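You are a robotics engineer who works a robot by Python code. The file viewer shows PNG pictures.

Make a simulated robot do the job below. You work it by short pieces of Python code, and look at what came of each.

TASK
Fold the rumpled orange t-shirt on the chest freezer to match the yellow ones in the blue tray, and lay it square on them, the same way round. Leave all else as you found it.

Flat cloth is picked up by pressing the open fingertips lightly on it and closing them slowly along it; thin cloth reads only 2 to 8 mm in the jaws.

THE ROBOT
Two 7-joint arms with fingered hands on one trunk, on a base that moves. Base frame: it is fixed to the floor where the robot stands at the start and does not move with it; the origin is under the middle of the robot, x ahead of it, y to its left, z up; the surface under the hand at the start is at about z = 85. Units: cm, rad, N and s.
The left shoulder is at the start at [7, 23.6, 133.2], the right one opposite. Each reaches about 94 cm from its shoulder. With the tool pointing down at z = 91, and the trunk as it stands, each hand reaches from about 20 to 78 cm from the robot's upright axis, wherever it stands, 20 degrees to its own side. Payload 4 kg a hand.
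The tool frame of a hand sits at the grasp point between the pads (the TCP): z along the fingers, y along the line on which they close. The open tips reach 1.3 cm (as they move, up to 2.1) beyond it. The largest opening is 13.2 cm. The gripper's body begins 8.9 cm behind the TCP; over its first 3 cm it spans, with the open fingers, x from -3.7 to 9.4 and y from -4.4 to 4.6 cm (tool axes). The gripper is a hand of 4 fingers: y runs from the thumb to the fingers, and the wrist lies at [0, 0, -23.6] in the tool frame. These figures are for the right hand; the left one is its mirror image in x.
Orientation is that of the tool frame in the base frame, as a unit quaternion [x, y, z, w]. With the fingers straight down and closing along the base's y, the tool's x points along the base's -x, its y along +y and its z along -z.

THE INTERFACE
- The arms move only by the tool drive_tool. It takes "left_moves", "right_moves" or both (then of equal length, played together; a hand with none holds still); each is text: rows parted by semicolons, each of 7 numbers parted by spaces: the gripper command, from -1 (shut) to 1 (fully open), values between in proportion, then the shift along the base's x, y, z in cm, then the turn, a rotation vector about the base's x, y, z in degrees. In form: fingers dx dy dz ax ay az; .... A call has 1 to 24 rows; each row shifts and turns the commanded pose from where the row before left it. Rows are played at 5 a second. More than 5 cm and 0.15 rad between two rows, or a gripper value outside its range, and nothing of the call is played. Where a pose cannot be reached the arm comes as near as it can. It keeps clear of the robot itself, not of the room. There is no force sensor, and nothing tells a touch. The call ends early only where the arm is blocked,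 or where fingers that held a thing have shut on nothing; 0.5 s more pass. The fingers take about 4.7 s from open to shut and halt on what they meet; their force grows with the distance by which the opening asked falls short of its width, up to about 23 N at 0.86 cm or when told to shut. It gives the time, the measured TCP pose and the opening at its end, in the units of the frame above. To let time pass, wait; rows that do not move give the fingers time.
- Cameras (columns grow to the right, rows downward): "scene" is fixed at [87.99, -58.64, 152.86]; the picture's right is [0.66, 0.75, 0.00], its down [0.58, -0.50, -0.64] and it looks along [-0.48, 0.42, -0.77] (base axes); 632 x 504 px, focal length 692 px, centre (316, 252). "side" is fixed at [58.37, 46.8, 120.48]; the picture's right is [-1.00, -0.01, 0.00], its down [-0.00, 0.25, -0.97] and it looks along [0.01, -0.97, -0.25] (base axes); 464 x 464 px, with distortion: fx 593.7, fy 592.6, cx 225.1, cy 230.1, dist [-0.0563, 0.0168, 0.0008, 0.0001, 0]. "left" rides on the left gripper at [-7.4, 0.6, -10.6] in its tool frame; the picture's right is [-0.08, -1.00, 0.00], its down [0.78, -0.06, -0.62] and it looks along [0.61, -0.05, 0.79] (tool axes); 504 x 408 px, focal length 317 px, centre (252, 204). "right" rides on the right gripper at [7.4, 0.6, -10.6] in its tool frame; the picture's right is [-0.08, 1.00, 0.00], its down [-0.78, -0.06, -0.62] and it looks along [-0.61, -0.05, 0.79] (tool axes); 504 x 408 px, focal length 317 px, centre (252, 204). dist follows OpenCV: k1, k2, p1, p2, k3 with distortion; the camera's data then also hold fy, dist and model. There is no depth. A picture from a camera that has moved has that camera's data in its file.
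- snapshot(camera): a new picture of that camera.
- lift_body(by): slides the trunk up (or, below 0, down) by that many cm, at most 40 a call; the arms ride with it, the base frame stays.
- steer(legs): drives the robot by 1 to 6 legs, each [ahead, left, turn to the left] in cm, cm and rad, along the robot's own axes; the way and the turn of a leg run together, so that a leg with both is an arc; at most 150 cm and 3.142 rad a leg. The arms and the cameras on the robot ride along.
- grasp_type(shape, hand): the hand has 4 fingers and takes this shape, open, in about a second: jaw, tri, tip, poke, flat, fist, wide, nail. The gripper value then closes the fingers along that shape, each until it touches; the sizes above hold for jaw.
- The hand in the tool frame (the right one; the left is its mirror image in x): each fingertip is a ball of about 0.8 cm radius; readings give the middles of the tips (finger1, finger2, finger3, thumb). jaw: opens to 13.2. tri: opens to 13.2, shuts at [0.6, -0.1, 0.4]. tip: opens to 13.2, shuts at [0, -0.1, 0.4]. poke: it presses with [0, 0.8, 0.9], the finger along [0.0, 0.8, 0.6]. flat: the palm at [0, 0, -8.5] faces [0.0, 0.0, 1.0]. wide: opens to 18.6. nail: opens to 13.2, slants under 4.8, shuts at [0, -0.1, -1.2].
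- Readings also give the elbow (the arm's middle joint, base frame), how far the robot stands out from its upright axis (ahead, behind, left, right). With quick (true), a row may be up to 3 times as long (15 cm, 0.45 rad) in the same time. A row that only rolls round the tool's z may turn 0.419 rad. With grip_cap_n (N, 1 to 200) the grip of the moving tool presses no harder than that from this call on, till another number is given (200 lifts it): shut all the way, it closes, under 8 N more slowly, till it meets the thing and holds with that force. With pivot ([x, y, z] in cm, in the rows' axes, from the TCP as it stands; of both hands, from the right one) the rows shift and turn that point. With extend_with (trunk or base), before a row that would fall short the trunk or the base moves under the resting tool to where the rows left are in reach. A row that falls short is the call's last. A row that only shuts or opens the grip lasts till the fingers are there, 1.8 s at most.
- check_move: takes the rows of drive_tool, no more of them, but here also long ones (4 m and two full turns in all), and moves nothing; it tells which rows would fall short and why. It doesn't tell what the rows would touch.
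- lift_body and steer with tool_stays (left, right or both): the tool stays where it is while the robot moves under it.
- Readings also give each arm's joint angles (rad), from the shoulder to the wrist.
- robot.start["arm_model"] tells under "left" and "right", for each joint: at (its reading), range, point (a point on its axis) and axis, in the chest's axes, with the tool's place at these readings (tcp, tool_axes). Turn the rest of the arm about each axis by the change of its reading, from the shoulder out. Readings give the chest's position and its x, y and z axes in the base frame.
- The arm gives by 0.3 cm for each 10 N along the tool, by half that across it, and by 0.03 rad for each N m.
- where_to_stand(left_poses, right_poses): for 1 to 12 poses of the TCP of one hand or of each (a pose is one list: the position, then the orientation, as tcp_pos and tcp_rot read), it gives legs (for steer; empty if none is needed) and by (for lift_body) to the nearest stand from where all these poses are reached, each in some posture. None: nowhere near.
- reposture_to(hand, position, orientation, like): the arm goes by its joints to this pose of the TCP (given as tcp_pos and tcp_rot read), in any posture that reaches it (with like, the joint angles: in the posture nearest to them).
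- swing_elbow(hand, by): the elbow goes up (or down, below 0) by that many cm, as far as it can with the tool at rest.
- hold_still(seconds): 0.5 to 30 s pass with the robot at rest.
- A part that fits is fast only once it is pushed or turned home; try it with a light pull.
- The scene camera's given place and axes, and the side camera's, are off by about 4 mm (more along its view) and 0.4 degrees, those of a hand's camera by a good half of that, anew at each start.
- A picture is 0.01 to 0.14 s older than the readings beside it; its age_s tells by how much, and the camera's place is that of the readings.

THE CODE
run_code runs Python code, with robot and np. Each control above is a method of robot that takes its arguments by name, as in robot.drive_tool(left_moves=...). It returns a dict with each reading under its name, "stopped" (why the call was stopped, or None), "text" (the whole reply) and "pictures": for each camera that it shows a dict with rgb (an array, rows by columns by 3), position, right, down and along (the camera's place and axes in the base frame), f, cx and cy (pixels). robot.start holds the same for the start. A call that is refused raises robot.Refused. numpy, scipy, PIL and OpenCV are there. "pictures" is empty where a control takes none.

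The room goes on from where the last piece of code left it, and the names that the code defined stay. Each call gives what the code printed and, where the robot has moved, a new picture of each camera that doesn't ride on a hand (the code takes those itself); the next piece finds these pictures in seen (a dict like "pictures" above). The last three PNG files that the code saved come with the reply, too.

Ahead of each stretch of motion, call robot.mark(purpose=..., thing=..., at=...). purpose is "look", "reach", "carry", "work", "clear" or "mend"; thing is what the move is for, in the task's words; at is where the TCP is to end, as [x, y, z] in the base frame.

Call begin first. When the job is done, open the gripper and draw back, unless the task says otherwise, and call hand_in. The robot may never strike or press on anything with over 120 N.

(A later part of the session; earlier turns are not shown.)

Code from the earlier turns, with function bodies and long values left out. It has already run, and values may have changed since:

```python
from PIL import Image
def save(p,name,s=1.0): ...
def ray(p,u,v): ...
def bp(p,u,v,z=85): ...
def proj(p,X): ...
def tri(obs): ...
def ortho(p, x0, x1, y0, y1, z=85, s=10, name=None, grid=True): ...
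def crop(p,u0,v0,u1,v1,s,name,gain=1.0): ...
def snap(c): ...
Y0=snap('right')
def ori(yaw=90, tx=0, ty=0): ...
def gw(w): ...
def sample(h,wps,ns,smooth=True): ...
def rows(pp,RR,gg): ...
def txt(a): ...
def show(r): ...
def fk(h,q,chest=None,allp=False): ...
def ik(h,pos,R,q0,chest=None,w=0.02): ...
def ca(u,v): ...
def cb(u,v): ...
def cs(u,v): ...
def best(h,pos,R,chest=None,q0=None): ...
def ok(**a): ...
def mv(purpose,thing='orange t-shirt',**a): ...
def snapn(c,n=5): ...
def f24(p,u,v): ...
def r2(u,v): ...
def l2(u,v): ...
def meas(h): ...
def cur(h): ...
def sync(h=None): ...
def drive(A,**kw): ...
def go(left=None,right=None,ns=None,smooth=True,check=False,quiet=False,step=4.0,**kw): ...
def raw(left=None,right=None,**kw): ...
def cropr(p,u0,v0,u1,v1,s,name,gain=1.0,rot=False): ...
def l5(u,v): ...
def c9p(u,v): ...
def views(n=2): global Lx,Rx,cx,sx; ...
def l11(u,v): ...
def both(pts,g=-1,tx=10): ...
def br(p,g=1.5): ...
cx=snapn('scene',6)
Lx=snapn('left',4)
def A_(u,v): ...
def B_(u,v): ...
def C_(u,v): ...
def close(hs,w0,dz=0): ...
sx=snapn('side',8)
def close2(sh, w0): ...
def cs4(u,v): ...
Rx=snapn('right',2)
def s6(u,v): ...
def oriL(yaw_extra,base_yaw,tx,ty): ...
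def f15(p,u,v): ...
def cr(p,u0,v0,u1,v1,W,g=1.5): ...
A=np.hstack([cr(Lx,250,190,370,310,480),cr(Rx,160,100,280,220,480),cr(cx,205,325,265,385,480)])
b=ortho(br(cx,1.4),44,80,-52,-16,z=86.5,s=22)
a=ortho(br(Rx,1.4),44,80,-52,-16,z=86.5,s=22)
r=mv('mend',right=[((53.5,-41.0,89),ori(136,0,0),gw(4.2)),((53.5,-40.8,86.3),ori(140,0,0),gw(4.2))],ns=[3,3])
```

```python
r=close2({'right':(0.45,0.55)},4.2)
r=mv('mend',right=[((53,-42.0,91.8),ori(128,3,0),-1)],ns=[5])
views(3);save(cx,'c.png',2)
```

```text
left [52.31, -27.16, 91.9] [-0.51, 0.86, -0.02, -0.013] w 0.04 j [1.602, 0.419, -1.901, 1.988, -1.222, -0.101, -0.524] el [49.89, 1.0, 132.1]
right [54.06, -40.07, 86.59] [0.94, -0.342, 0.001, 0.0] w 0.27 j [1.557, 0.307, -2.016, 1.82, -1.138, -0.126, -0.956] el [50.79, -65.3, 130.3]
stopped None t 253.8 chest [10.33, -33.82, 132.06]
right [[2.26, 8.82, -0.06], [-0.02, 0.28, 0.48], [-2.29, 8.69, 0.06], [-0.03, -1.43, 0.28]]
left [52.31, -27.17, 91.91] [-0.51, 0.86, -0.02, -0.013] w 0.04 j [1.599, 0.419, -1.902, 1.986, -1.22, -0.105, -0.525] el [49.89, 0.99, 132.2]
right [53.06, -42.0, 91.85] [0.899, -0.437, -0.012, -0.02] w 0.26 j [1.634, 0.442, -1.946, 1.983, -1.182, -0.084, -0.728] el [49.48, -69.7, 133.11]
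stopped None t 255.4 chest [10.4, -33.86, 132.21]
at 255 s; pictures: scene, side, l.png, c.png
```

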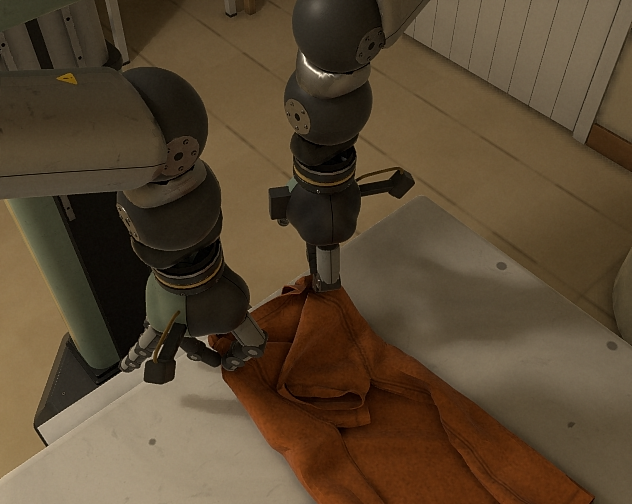

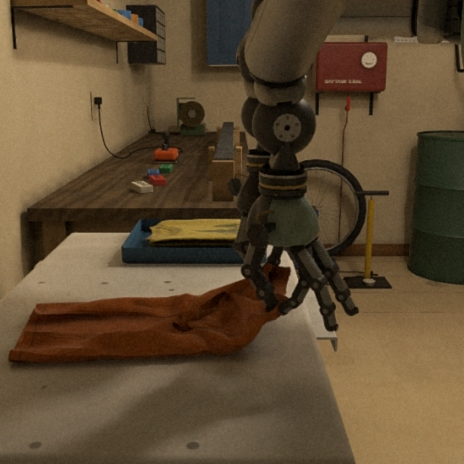

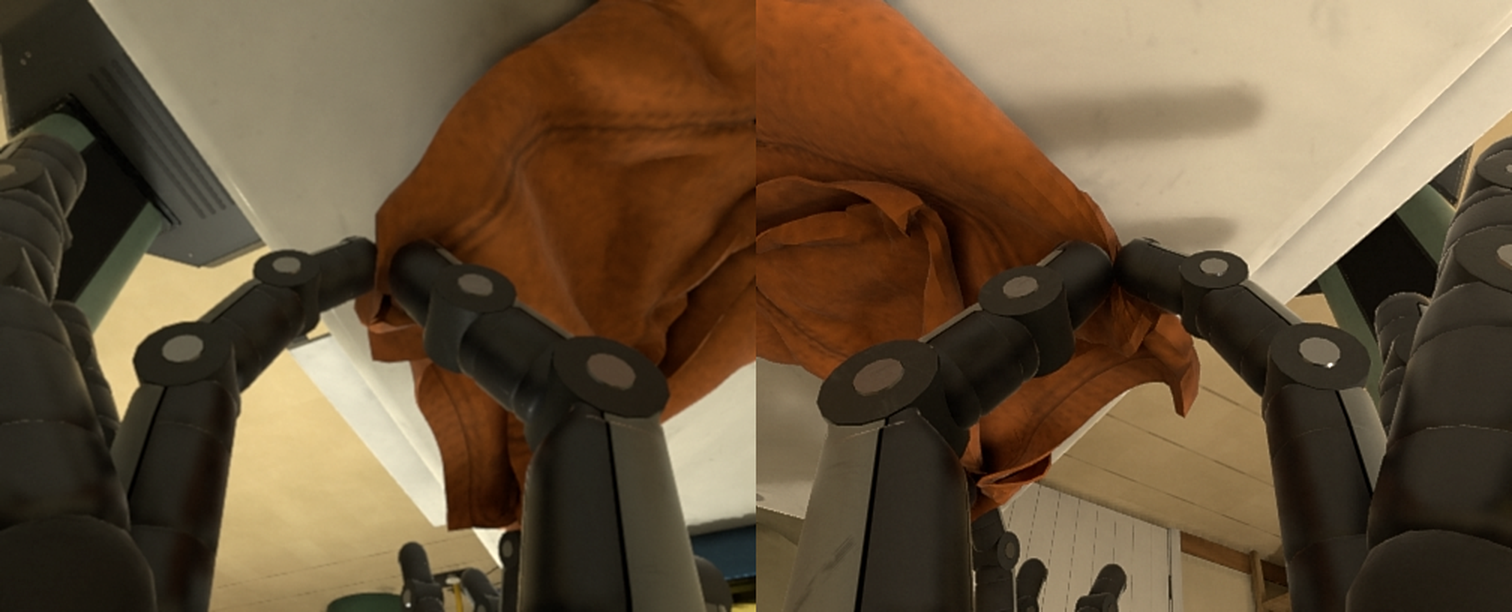

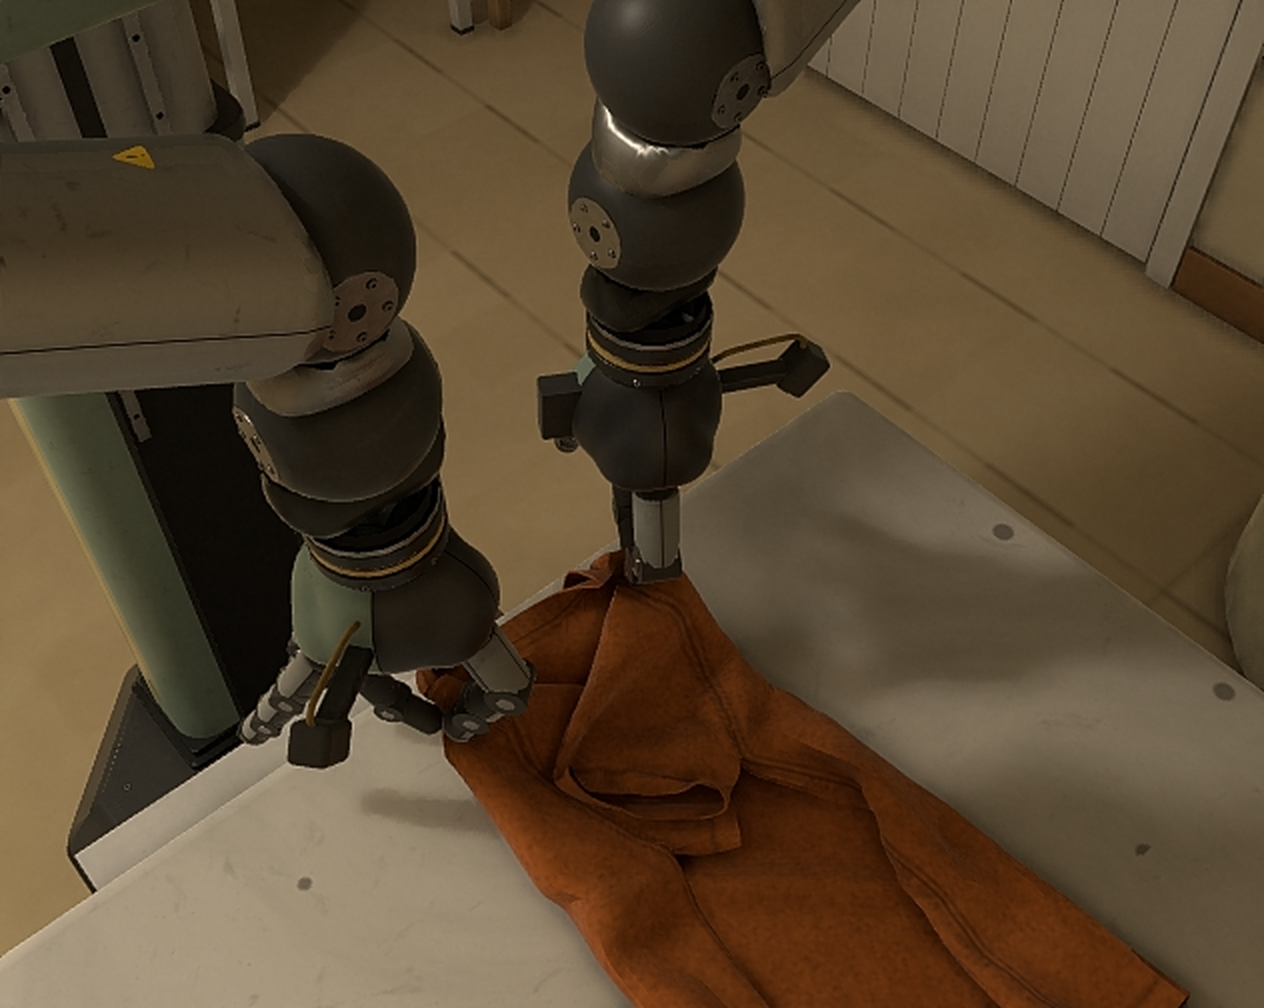

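```python
r=mv('work',left=[((45,-26.6,95.5),ori(68,-4,0),-1),((38.8,-26.3,98),ori(78,-5,0),-1)],right=[((47.2,-42.6,95.5),ori(120,4,0),-1),((41,-42.7,97.5),ori(108,5,0),-1)],ns=[5,5])
views(3);save(sx,'s.png',2)
ortho(br(cx,1.4),40,90,-52,-12,z=86,s=20,name='o.png')
```

```text
left [38.84, -26.24, 97.93] [-0.624, 0.781, -0.032, -0.029] w 0.04 j [1.724, 0.433, -1.854, 2.501, -1.25, -0.127, 0.237] el [49.49, 1.49, 136.4]
right [41.03, -42.69, 97.57] [0.81, -0.585, -0.028, -0.032] w 0.26 j [1.754, 0.49, -1.902, 2.449, -1.206, -0.106, 0.021] el [48.49, -71.3, 137.01]
stopped None t 257.9 chest [10.32, -33.87, 132.19]
at 258 s; pictures: scene, side, l.png, s.png, o.png
```

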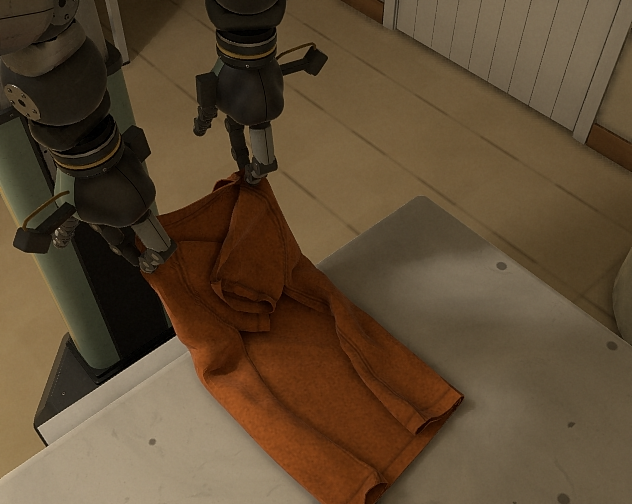

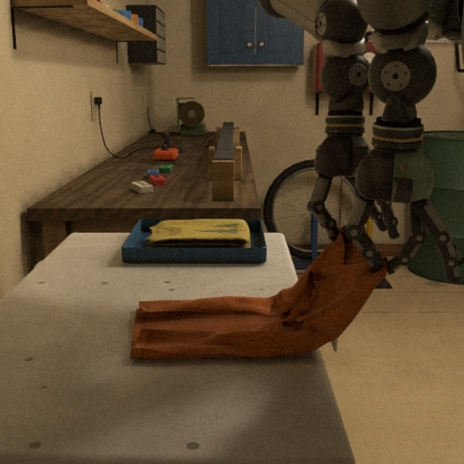

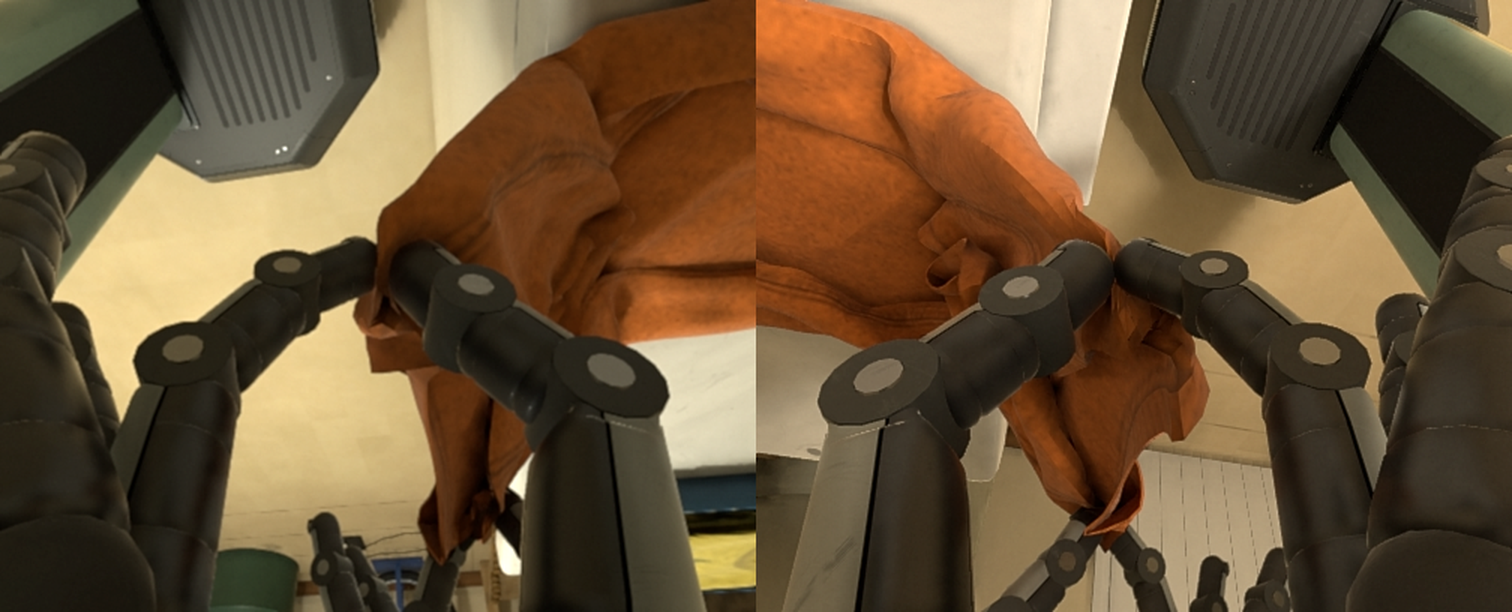

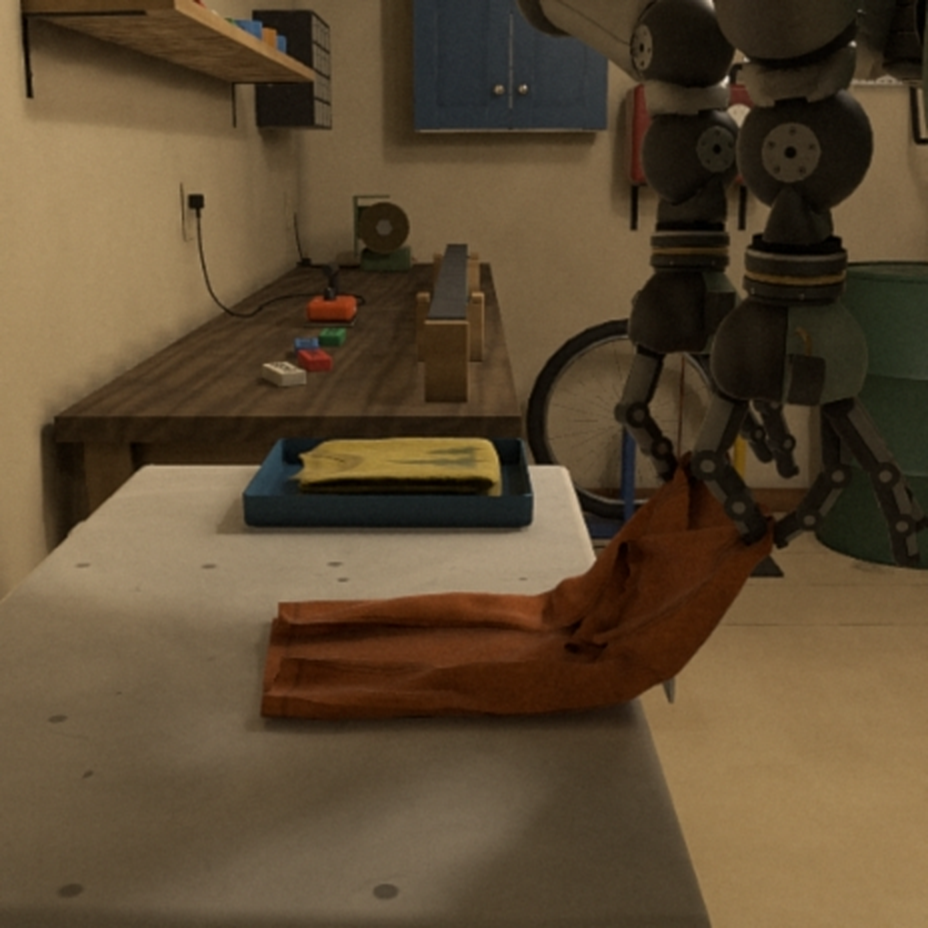

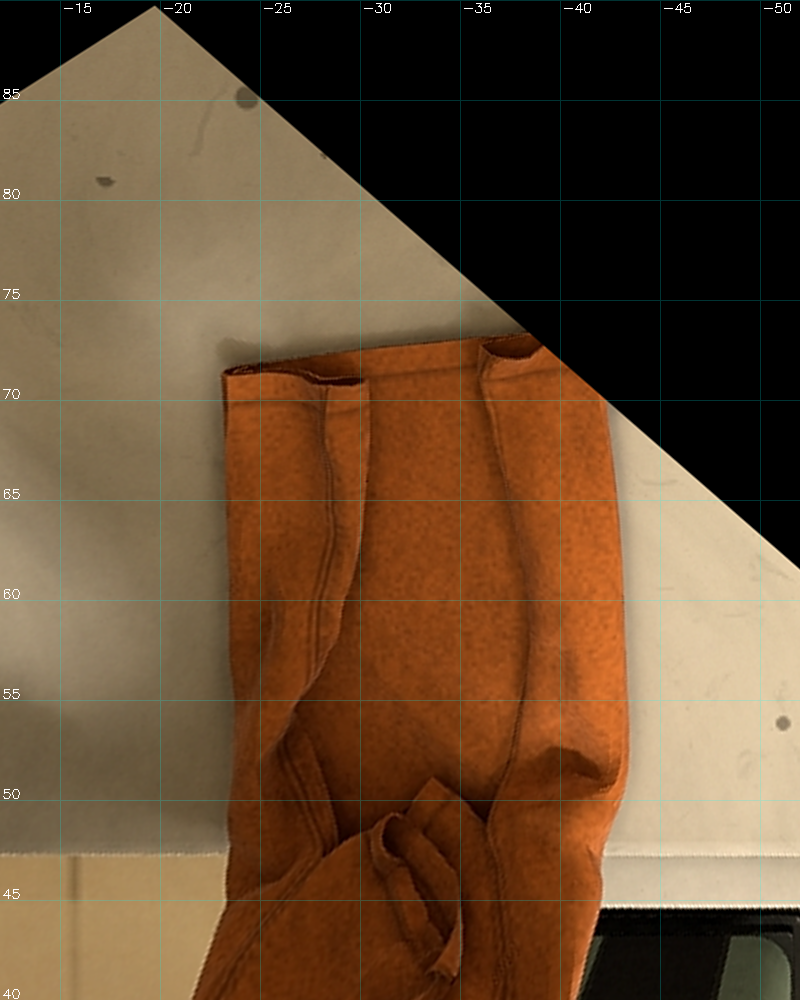

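```python
sx=snapn('side',12)
Image.fromarray(cr(sx,120,205,280,275,1440,1.5)).save('s.png')
ortho(br(Y0,1.2),48,84,-93,-62,z=88.5,s=25,name='o.png')
for u,v in [(149,244),(150,228),(250,246),(247,221)]: print(bp(sx,u,v,87.5).round(1))
```

```text
[ 75.8 -71.6  87.5]
[ 77.4 -85.3  87.5]
[ 54.8 -70.3  87.5]
[ 55.  -92.6  87.5]
at 258 s; pictures: s.png, o.png
```

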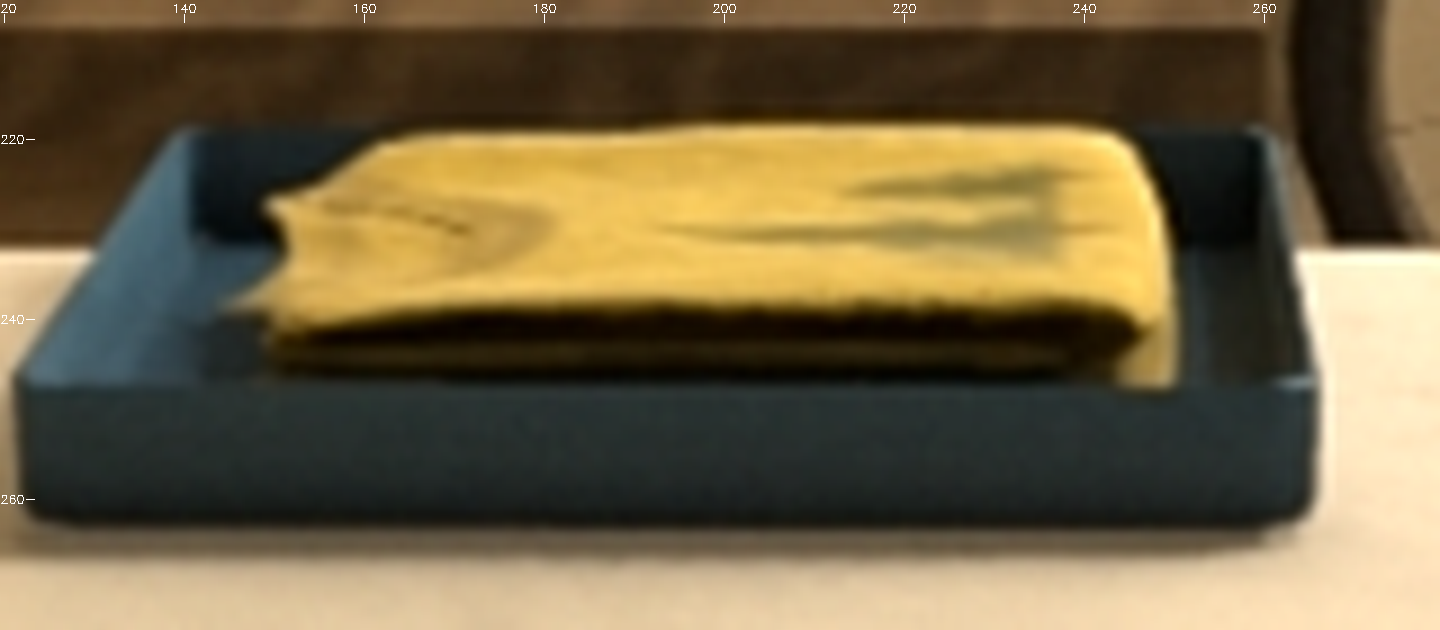

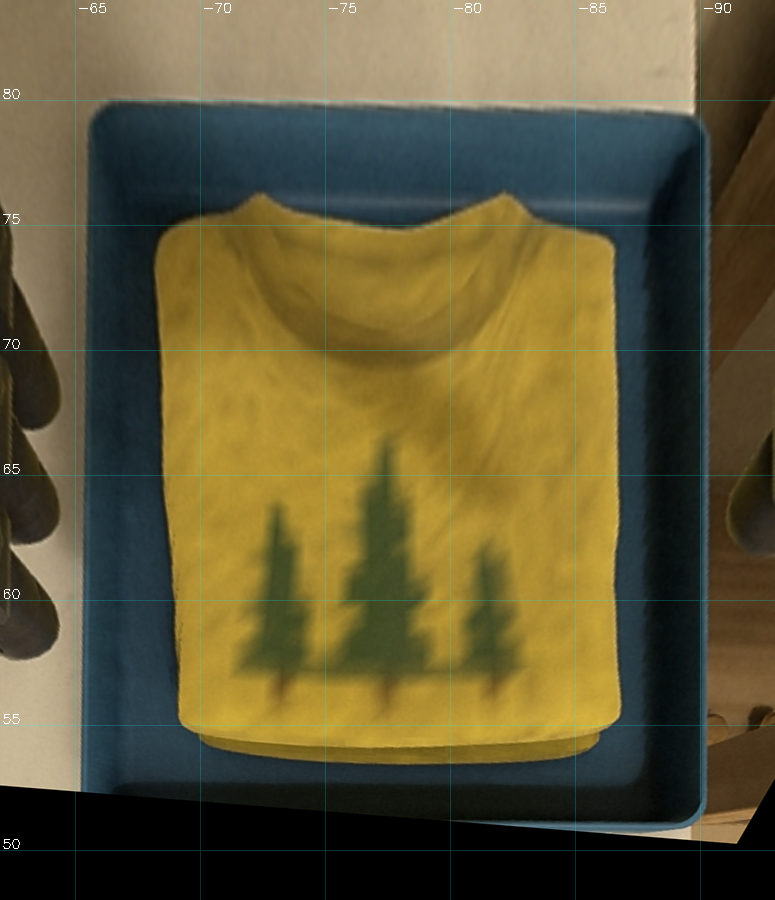

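```python
r=mv('work',left=[((46,-26.0,101),ori(84,-5,2),-1),((54,-25.6,102),ori(90,-6,6),-1),((62,-25.2,99.8),ori(98,-6,11),-1),((68,-24.9,95.3),ori(105,-6,15),-1)],
 right=[((47.3,-42.5,100),ori(100,5,2),-1),((54.3,-42.1,101),ori(90,6,6),-1),((61.3,-41.7,99),ori(79,6,11),-1),((66.8,-41.4,95),ori(70,6,15),-1)],ns=[3,3,3,3])
views(3);save(sx,'s.png',2);save(cx,'c.png',2)
```

```text
left [68.06, -24.87, 95.2] [0.783, -0.606, -0.071, 0.119] w 0.04 j [1.681, 0.173, -2.07, 1.079, -1.269, 0.583, -0.412] el [51.62, -7.09, 134.6]
right [66.9, -41.44, 94.92] [-0.57, 0.809, 0.118, -0.079] w 0.26 j [1.686, 0.161, -2.077, 1.124, -1.239, 0.583, -0.262] el [51.52, -60.3, 134.8]
stopped None t 261.9 chest [10.49, -33.87, 132.26]
at 262 s; pictures: scene, side, l.png, s.png, c.png
```

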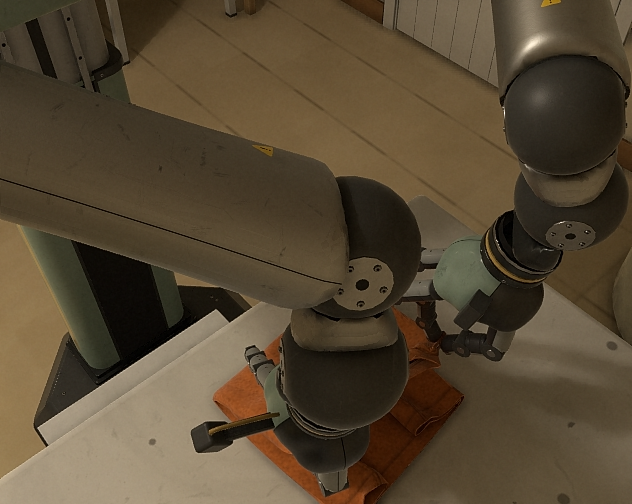

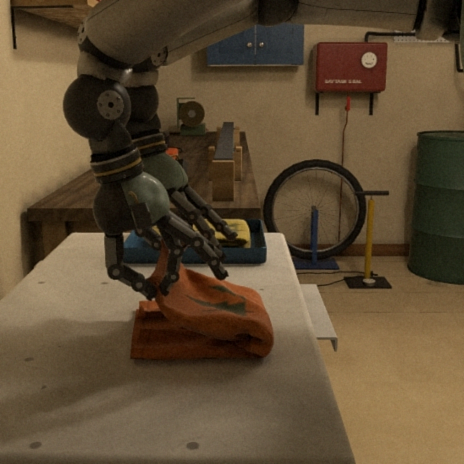

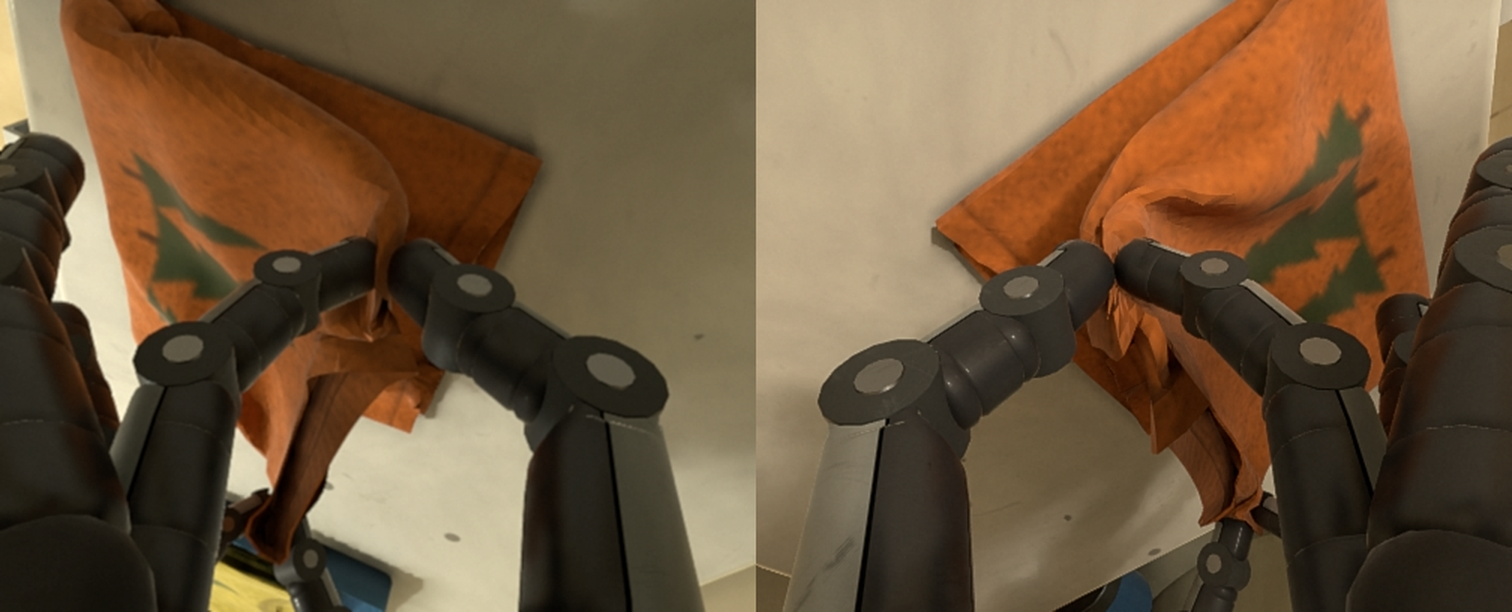

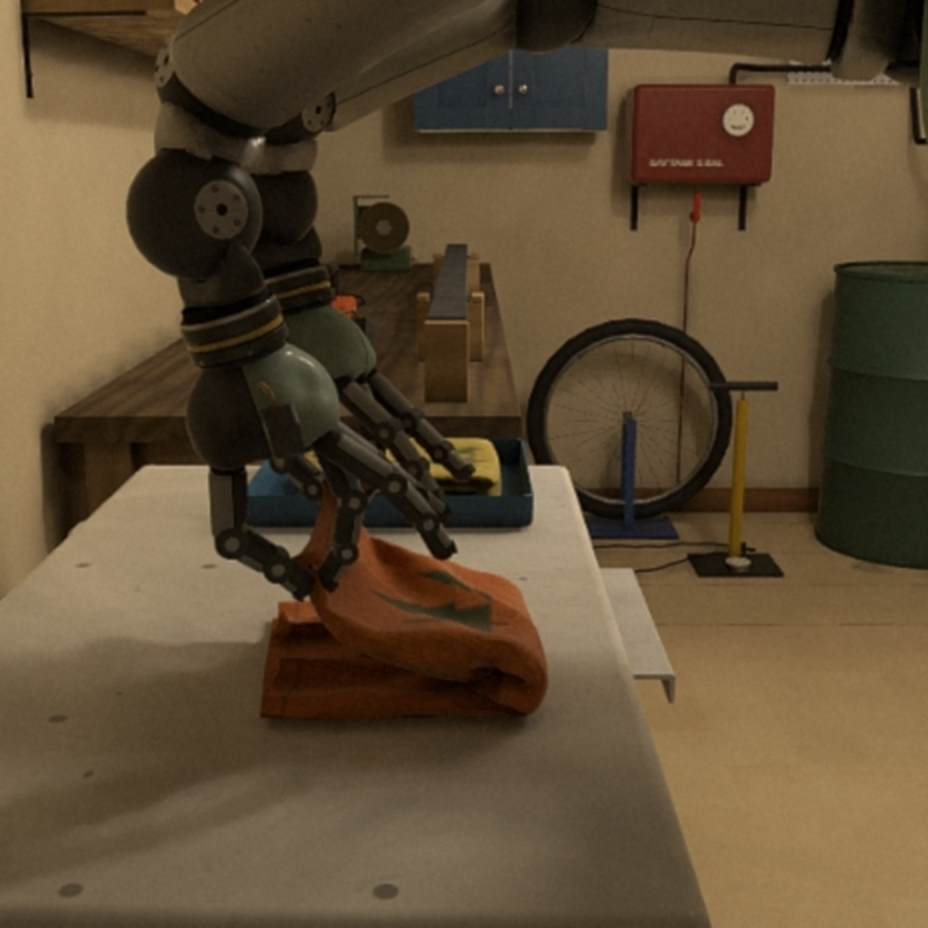

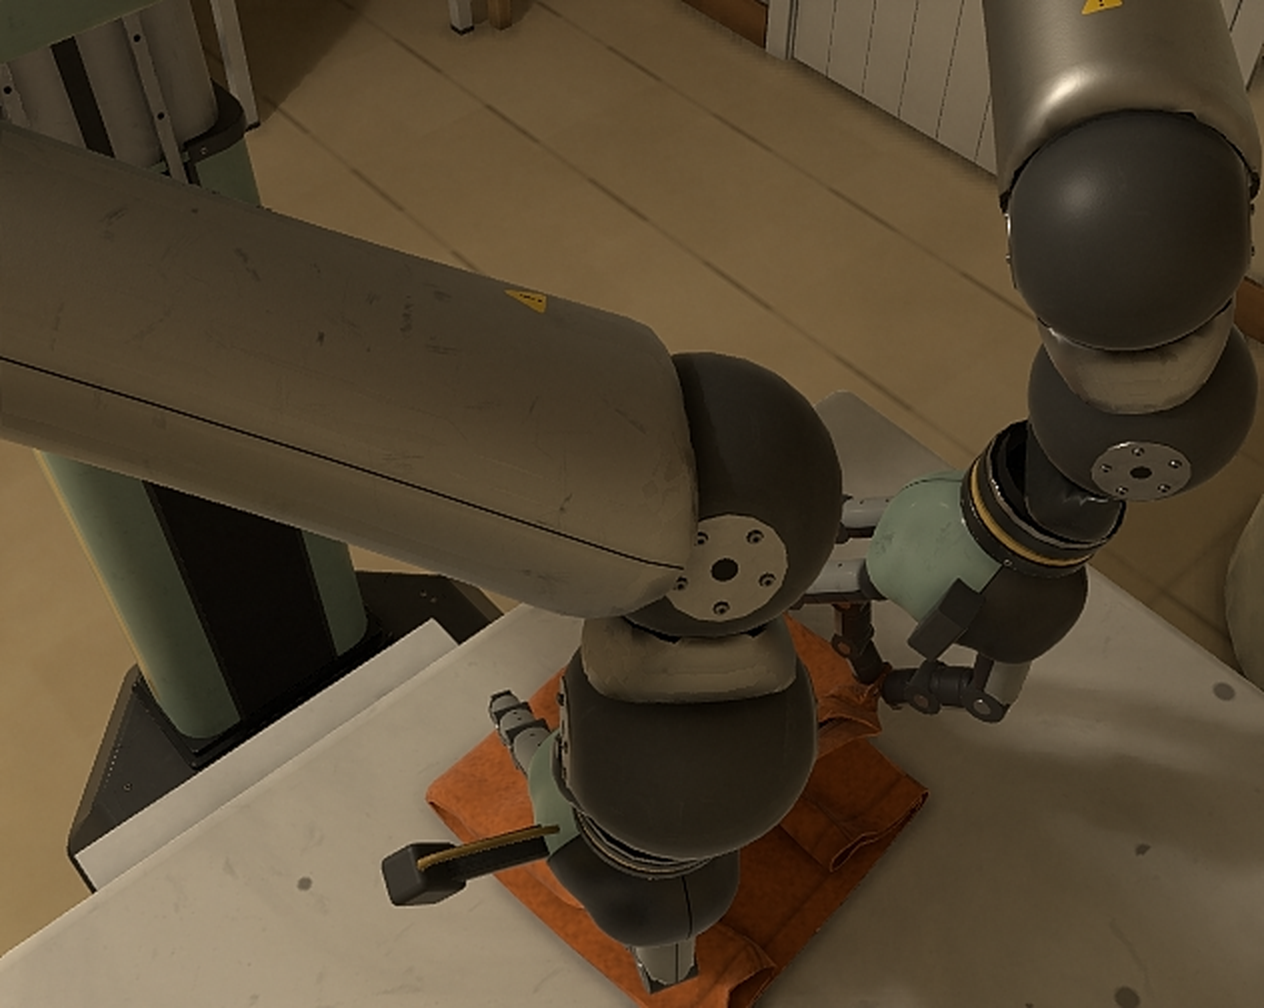

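```python
r=mv('work',left=[((70.6,-24.6,91.8),ori(108,-6,16),-1),((72.0,-24.5,88.8),ori(110,-6,15),-1)],
 right=[((69.2,-41.5,91.8),ori(66,6,16),-1),((70.5,-41.5,88.8),ori(64,6,16),-1)],ns=[3,3])
views(3);save(sx,'s.png',2);save(cx,'c.png',2)
```

```text
left [72.0, -24.49, 88.76] [0.808, -0.572, -0.076, 0.119] w 0.04 j [1.515, -0.065, -2.318, 0.569, -1.208, 0.824, -0.517] el [51.3, -14.9, 128.18]
right [70.59, -41.5, 88.84] [-0.527, 0.837, 0.118, -0.091] w 0.24 j [1.532, -0.061, -2.283, 0.653, -1.199, 0.789, -0.344] el [51.29, -53.0, 128.9]
stopped None t 264.9 chest [10.5, -33.86, 132.26]
at 265 s; pictures: scene, side, l.png, s.png, c.png
```

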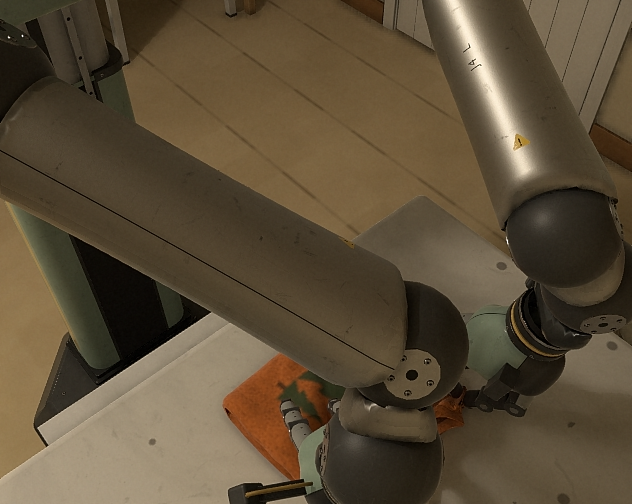

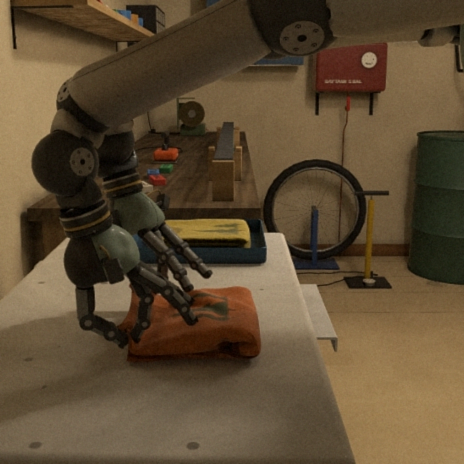

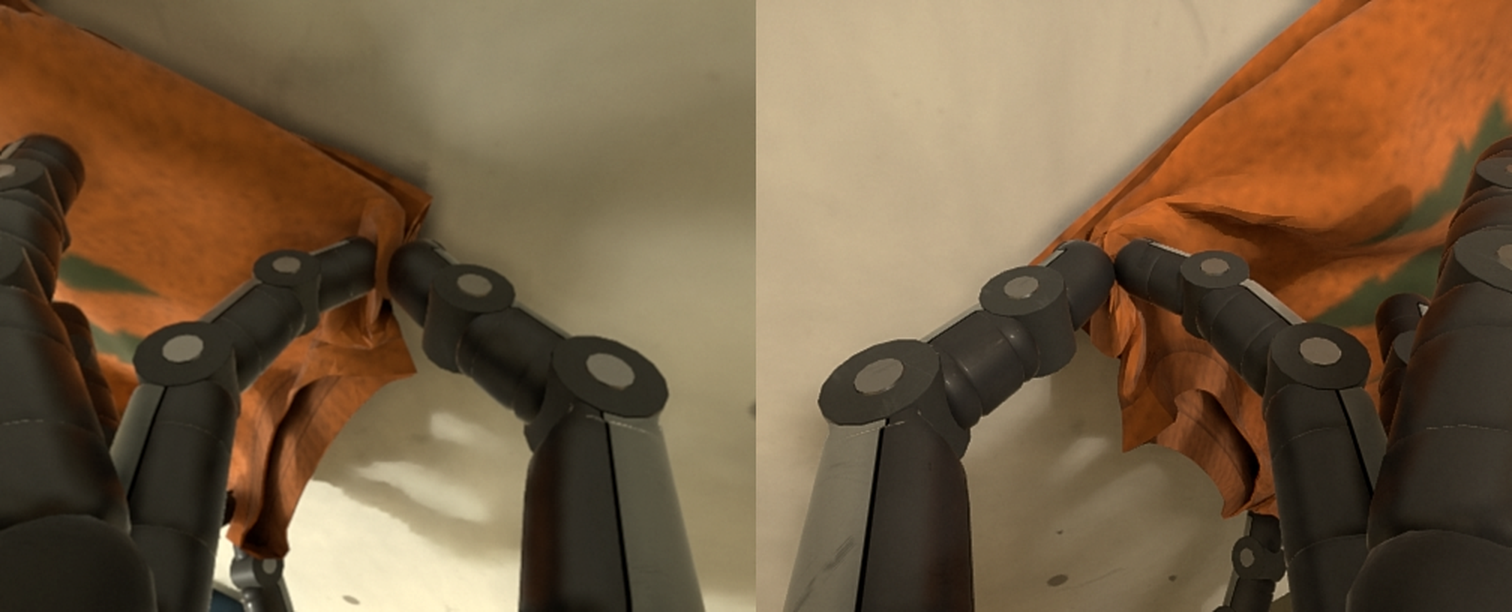

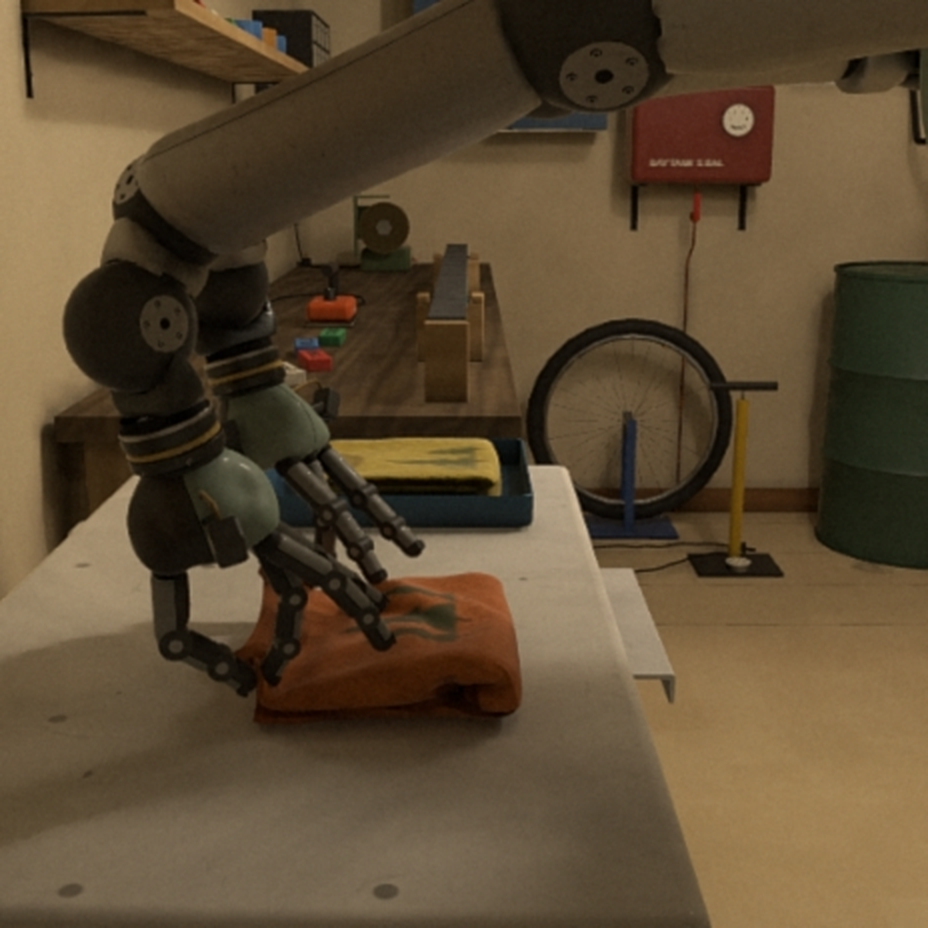

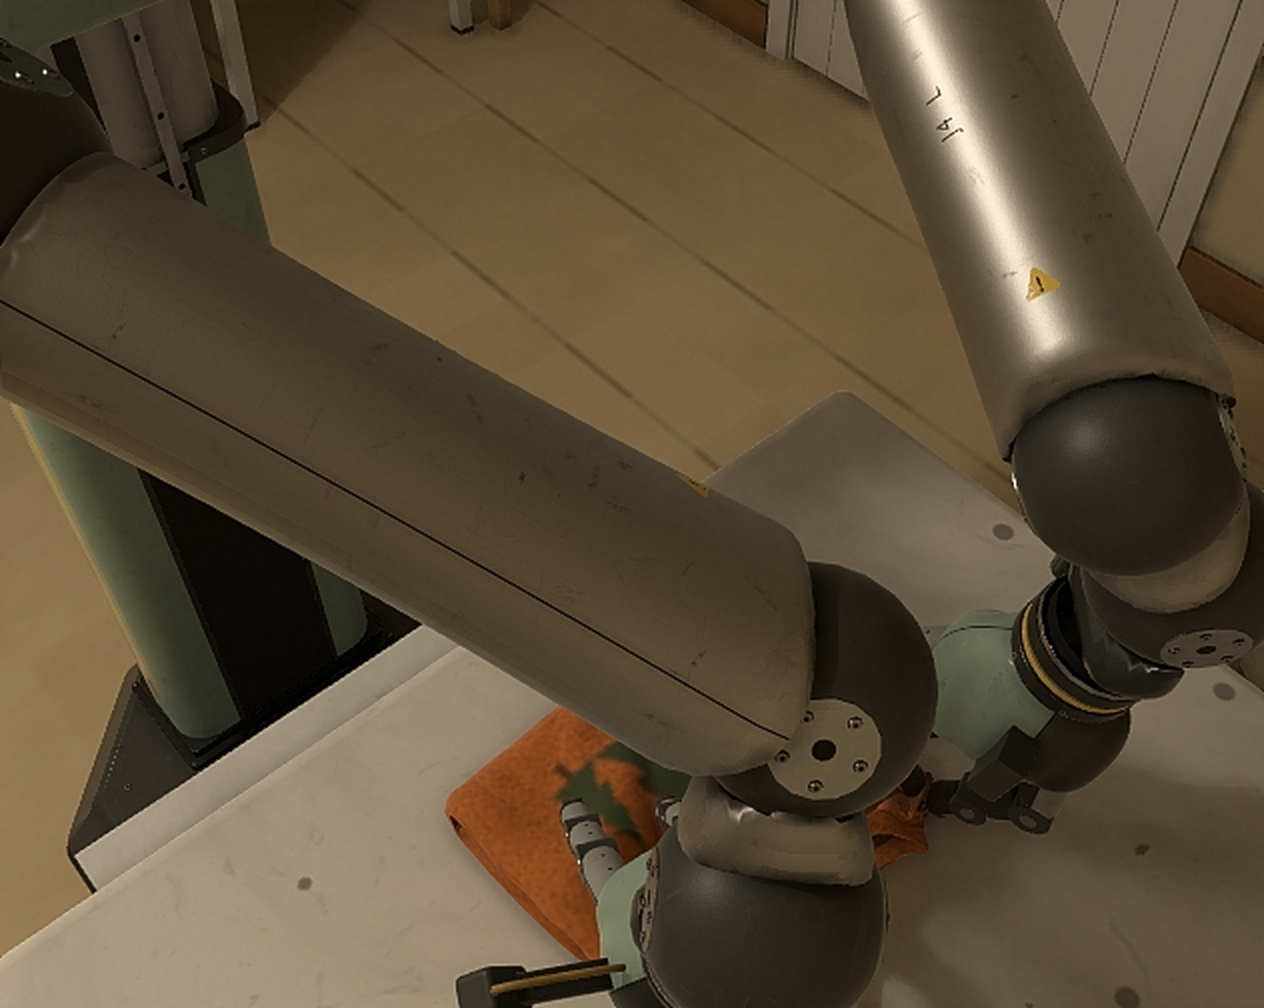

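```python
L=[((73.3,-24.4,88.5),ori(110,-6,10),-1),((73.9,-24.2,88.5),ori(110,-6,8),gw(2.0)),((74.6,-23.9,88.7),ori(110,-6,6),gw(3.0)),((75.2,-23.5,92),ori(108,-6,4),gw(3.2))]
R_=[((72.0,-41.7,88.6),ori(64,6,12),-1),((72.6,-41.9,88.6),ori(64,6,10),gw(2.0)),((73.3,-42.2,88.8),ori(64,6,8),gw(3.0)),((74.2,-42.6,92),ori(66,6,5),gw(3.2))]
r=mv('work',left=L[:1],right=R_[:1],ns=[3])
r=mv('clear',left=L[1:]+[((73,-21.5,98),ori(75,-4,0),gw(4.5))],right=R_[1:]+[((73,-45,98),ori(102,4,0),gw(4.5))],ns=[3,3,3,5])
views(3);save(sx,'s.png',2)
b=ortho(br(Lx,1.4),48,82,-50,-16,z=88,s=22);a=ortho(br(Rx,1.4),48,82,-50,-16,z=88,s=22)
Image.fromarray(np.hstack([b,a])).save('o.png')
```

```text
left [73.22, -24.46, 88.42] [0.812, -0.574, -0.044, 0.092] w 0.04 j [1.524, 0.021, -2.169, 0.693, -1.185, 0.607, -0.476] el [51.61, -12.31, 128.9]
right [72.0, -41.73, 88.69] [-0.528, 0.841, 0.101, -0.061] w 0.24 j [1.538, -0.014, -2.21, 0.705, -1.173, 0.67, -0.323] el [51.51, -54.5, 129.29]
stopped None t 266.7 chest [10.51, -33.9, 132.26]
left [72.93, -21.44, 98.01] [-0.606, 0.795, -0.026, -0.022] w 4.38 j [1.815, 0.291, -2.138, 1.292, -1.089, 0.391, -0.806] el [50.42, -2.9, 138.79]
right [73.0, -45.04, 98.03] [0.777, -0.628, -0.025, -0.026] w 4.37 j [1.822, 0.253, -2.159, 1.274, -1.066, 0.417, -0.724] el [50.52, -63.7, 139.1]
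stopped None t 270.6 chest [10.51, -33.87, 132.21]
at 271 s; pictures: scene, side, l.png, s.png, o.png
```

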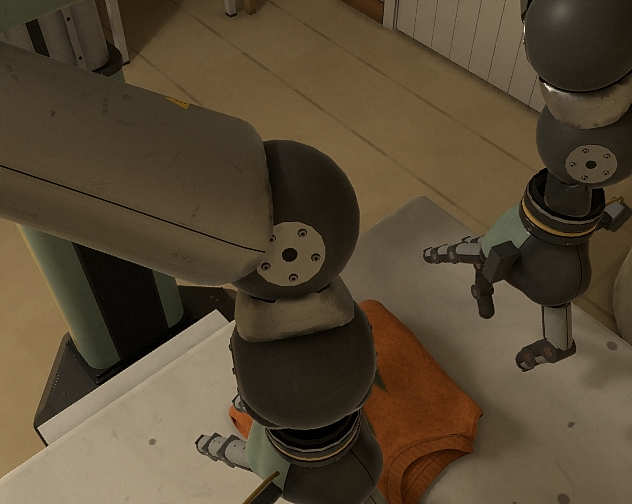

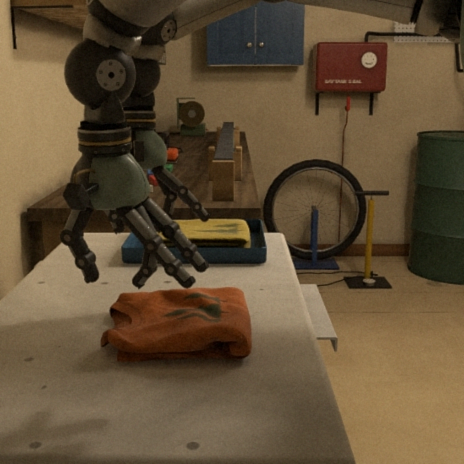

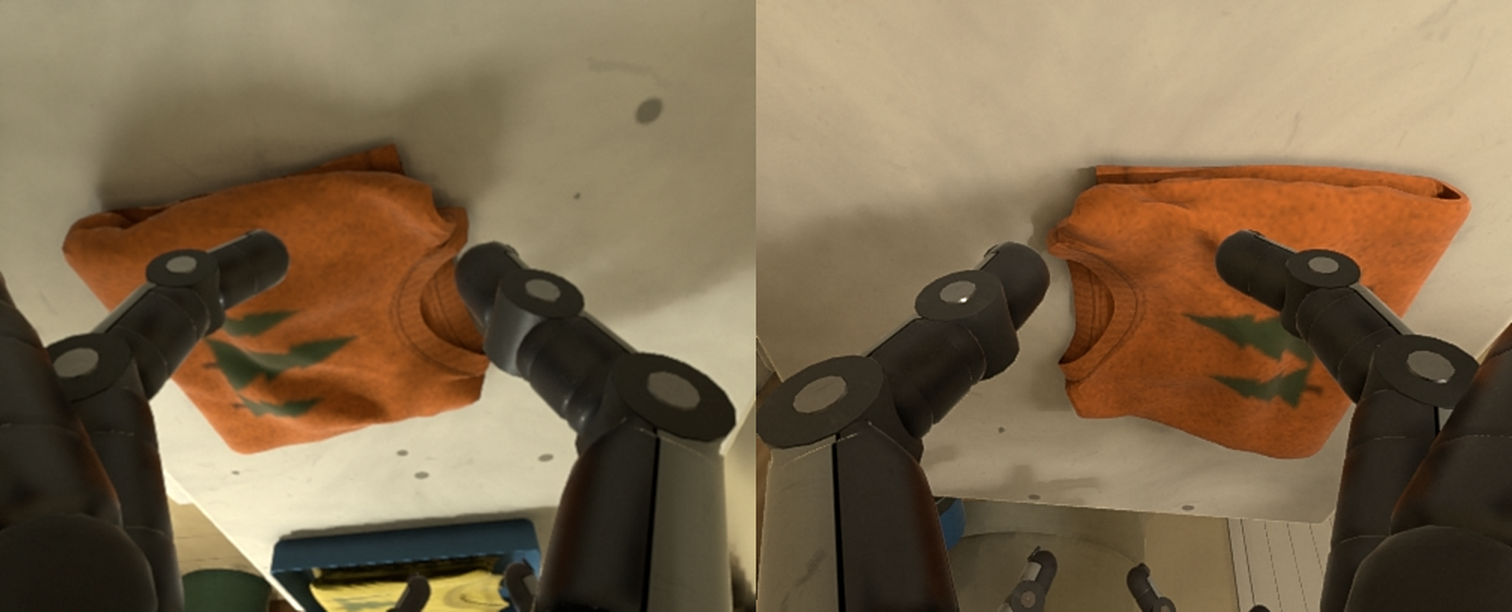

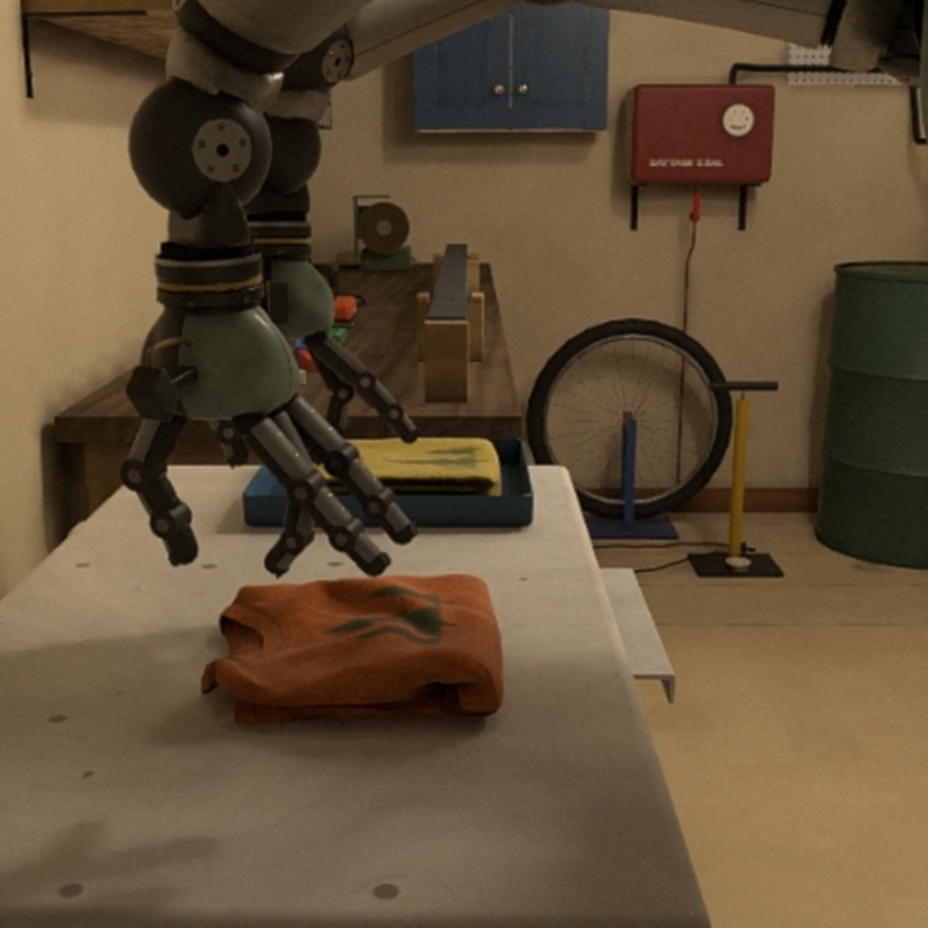

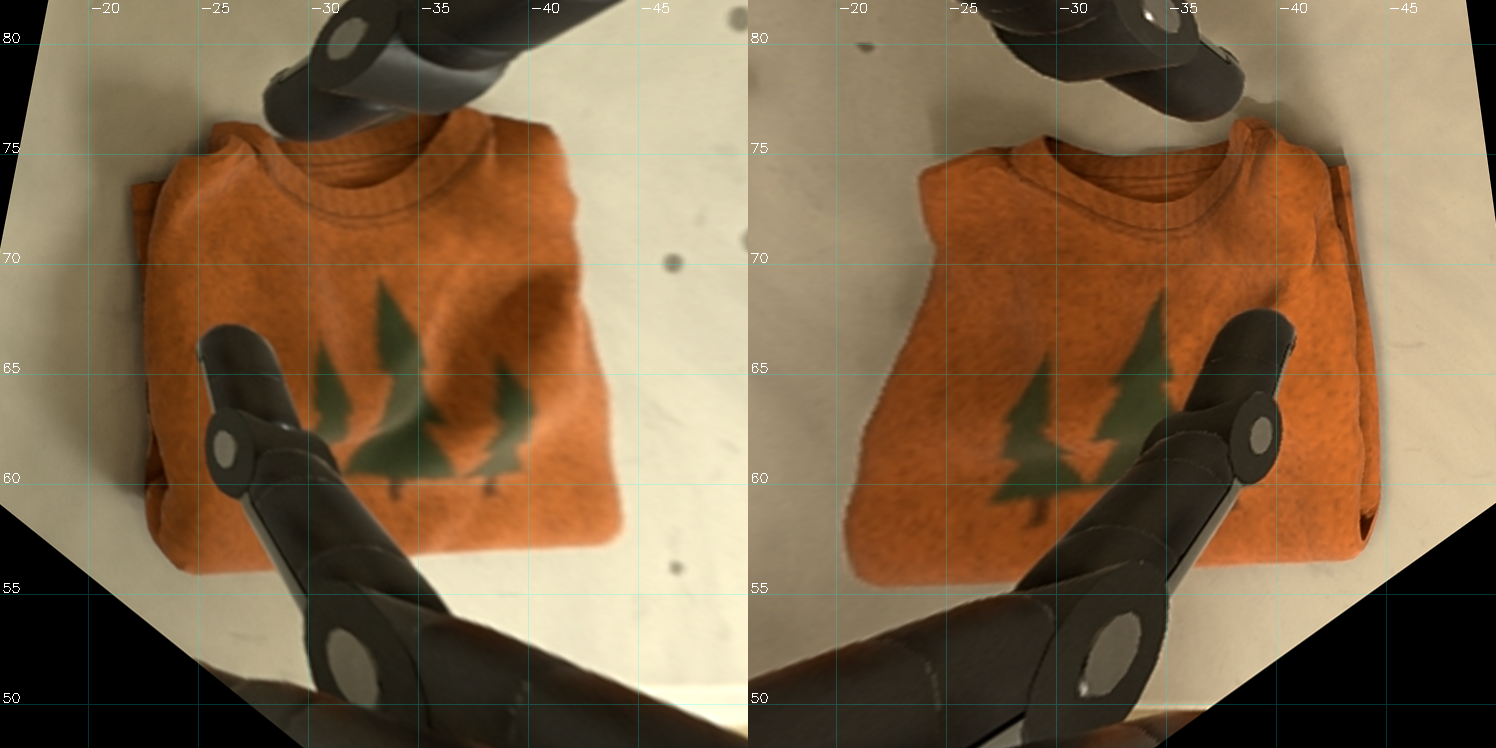

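```python
L3,R3,C3,S3=Lx,Rx,cx,sx
A=np.vstack([cr(Lx,30,80,350,320,1120,1.45),cr(Rx,180,90,500,320,1120,1.45)])
Image.fromarray(A).save('l.png')
Image.fromarray(cr(sx,90,275,270,370,1440,1.5)).save('s.png')
Image.fromarray(cr(cx,330,280,510,504,900,1.5)).save('c.png')
```

```text
at 271 s; pictures: l.png, s.png, c.png
```

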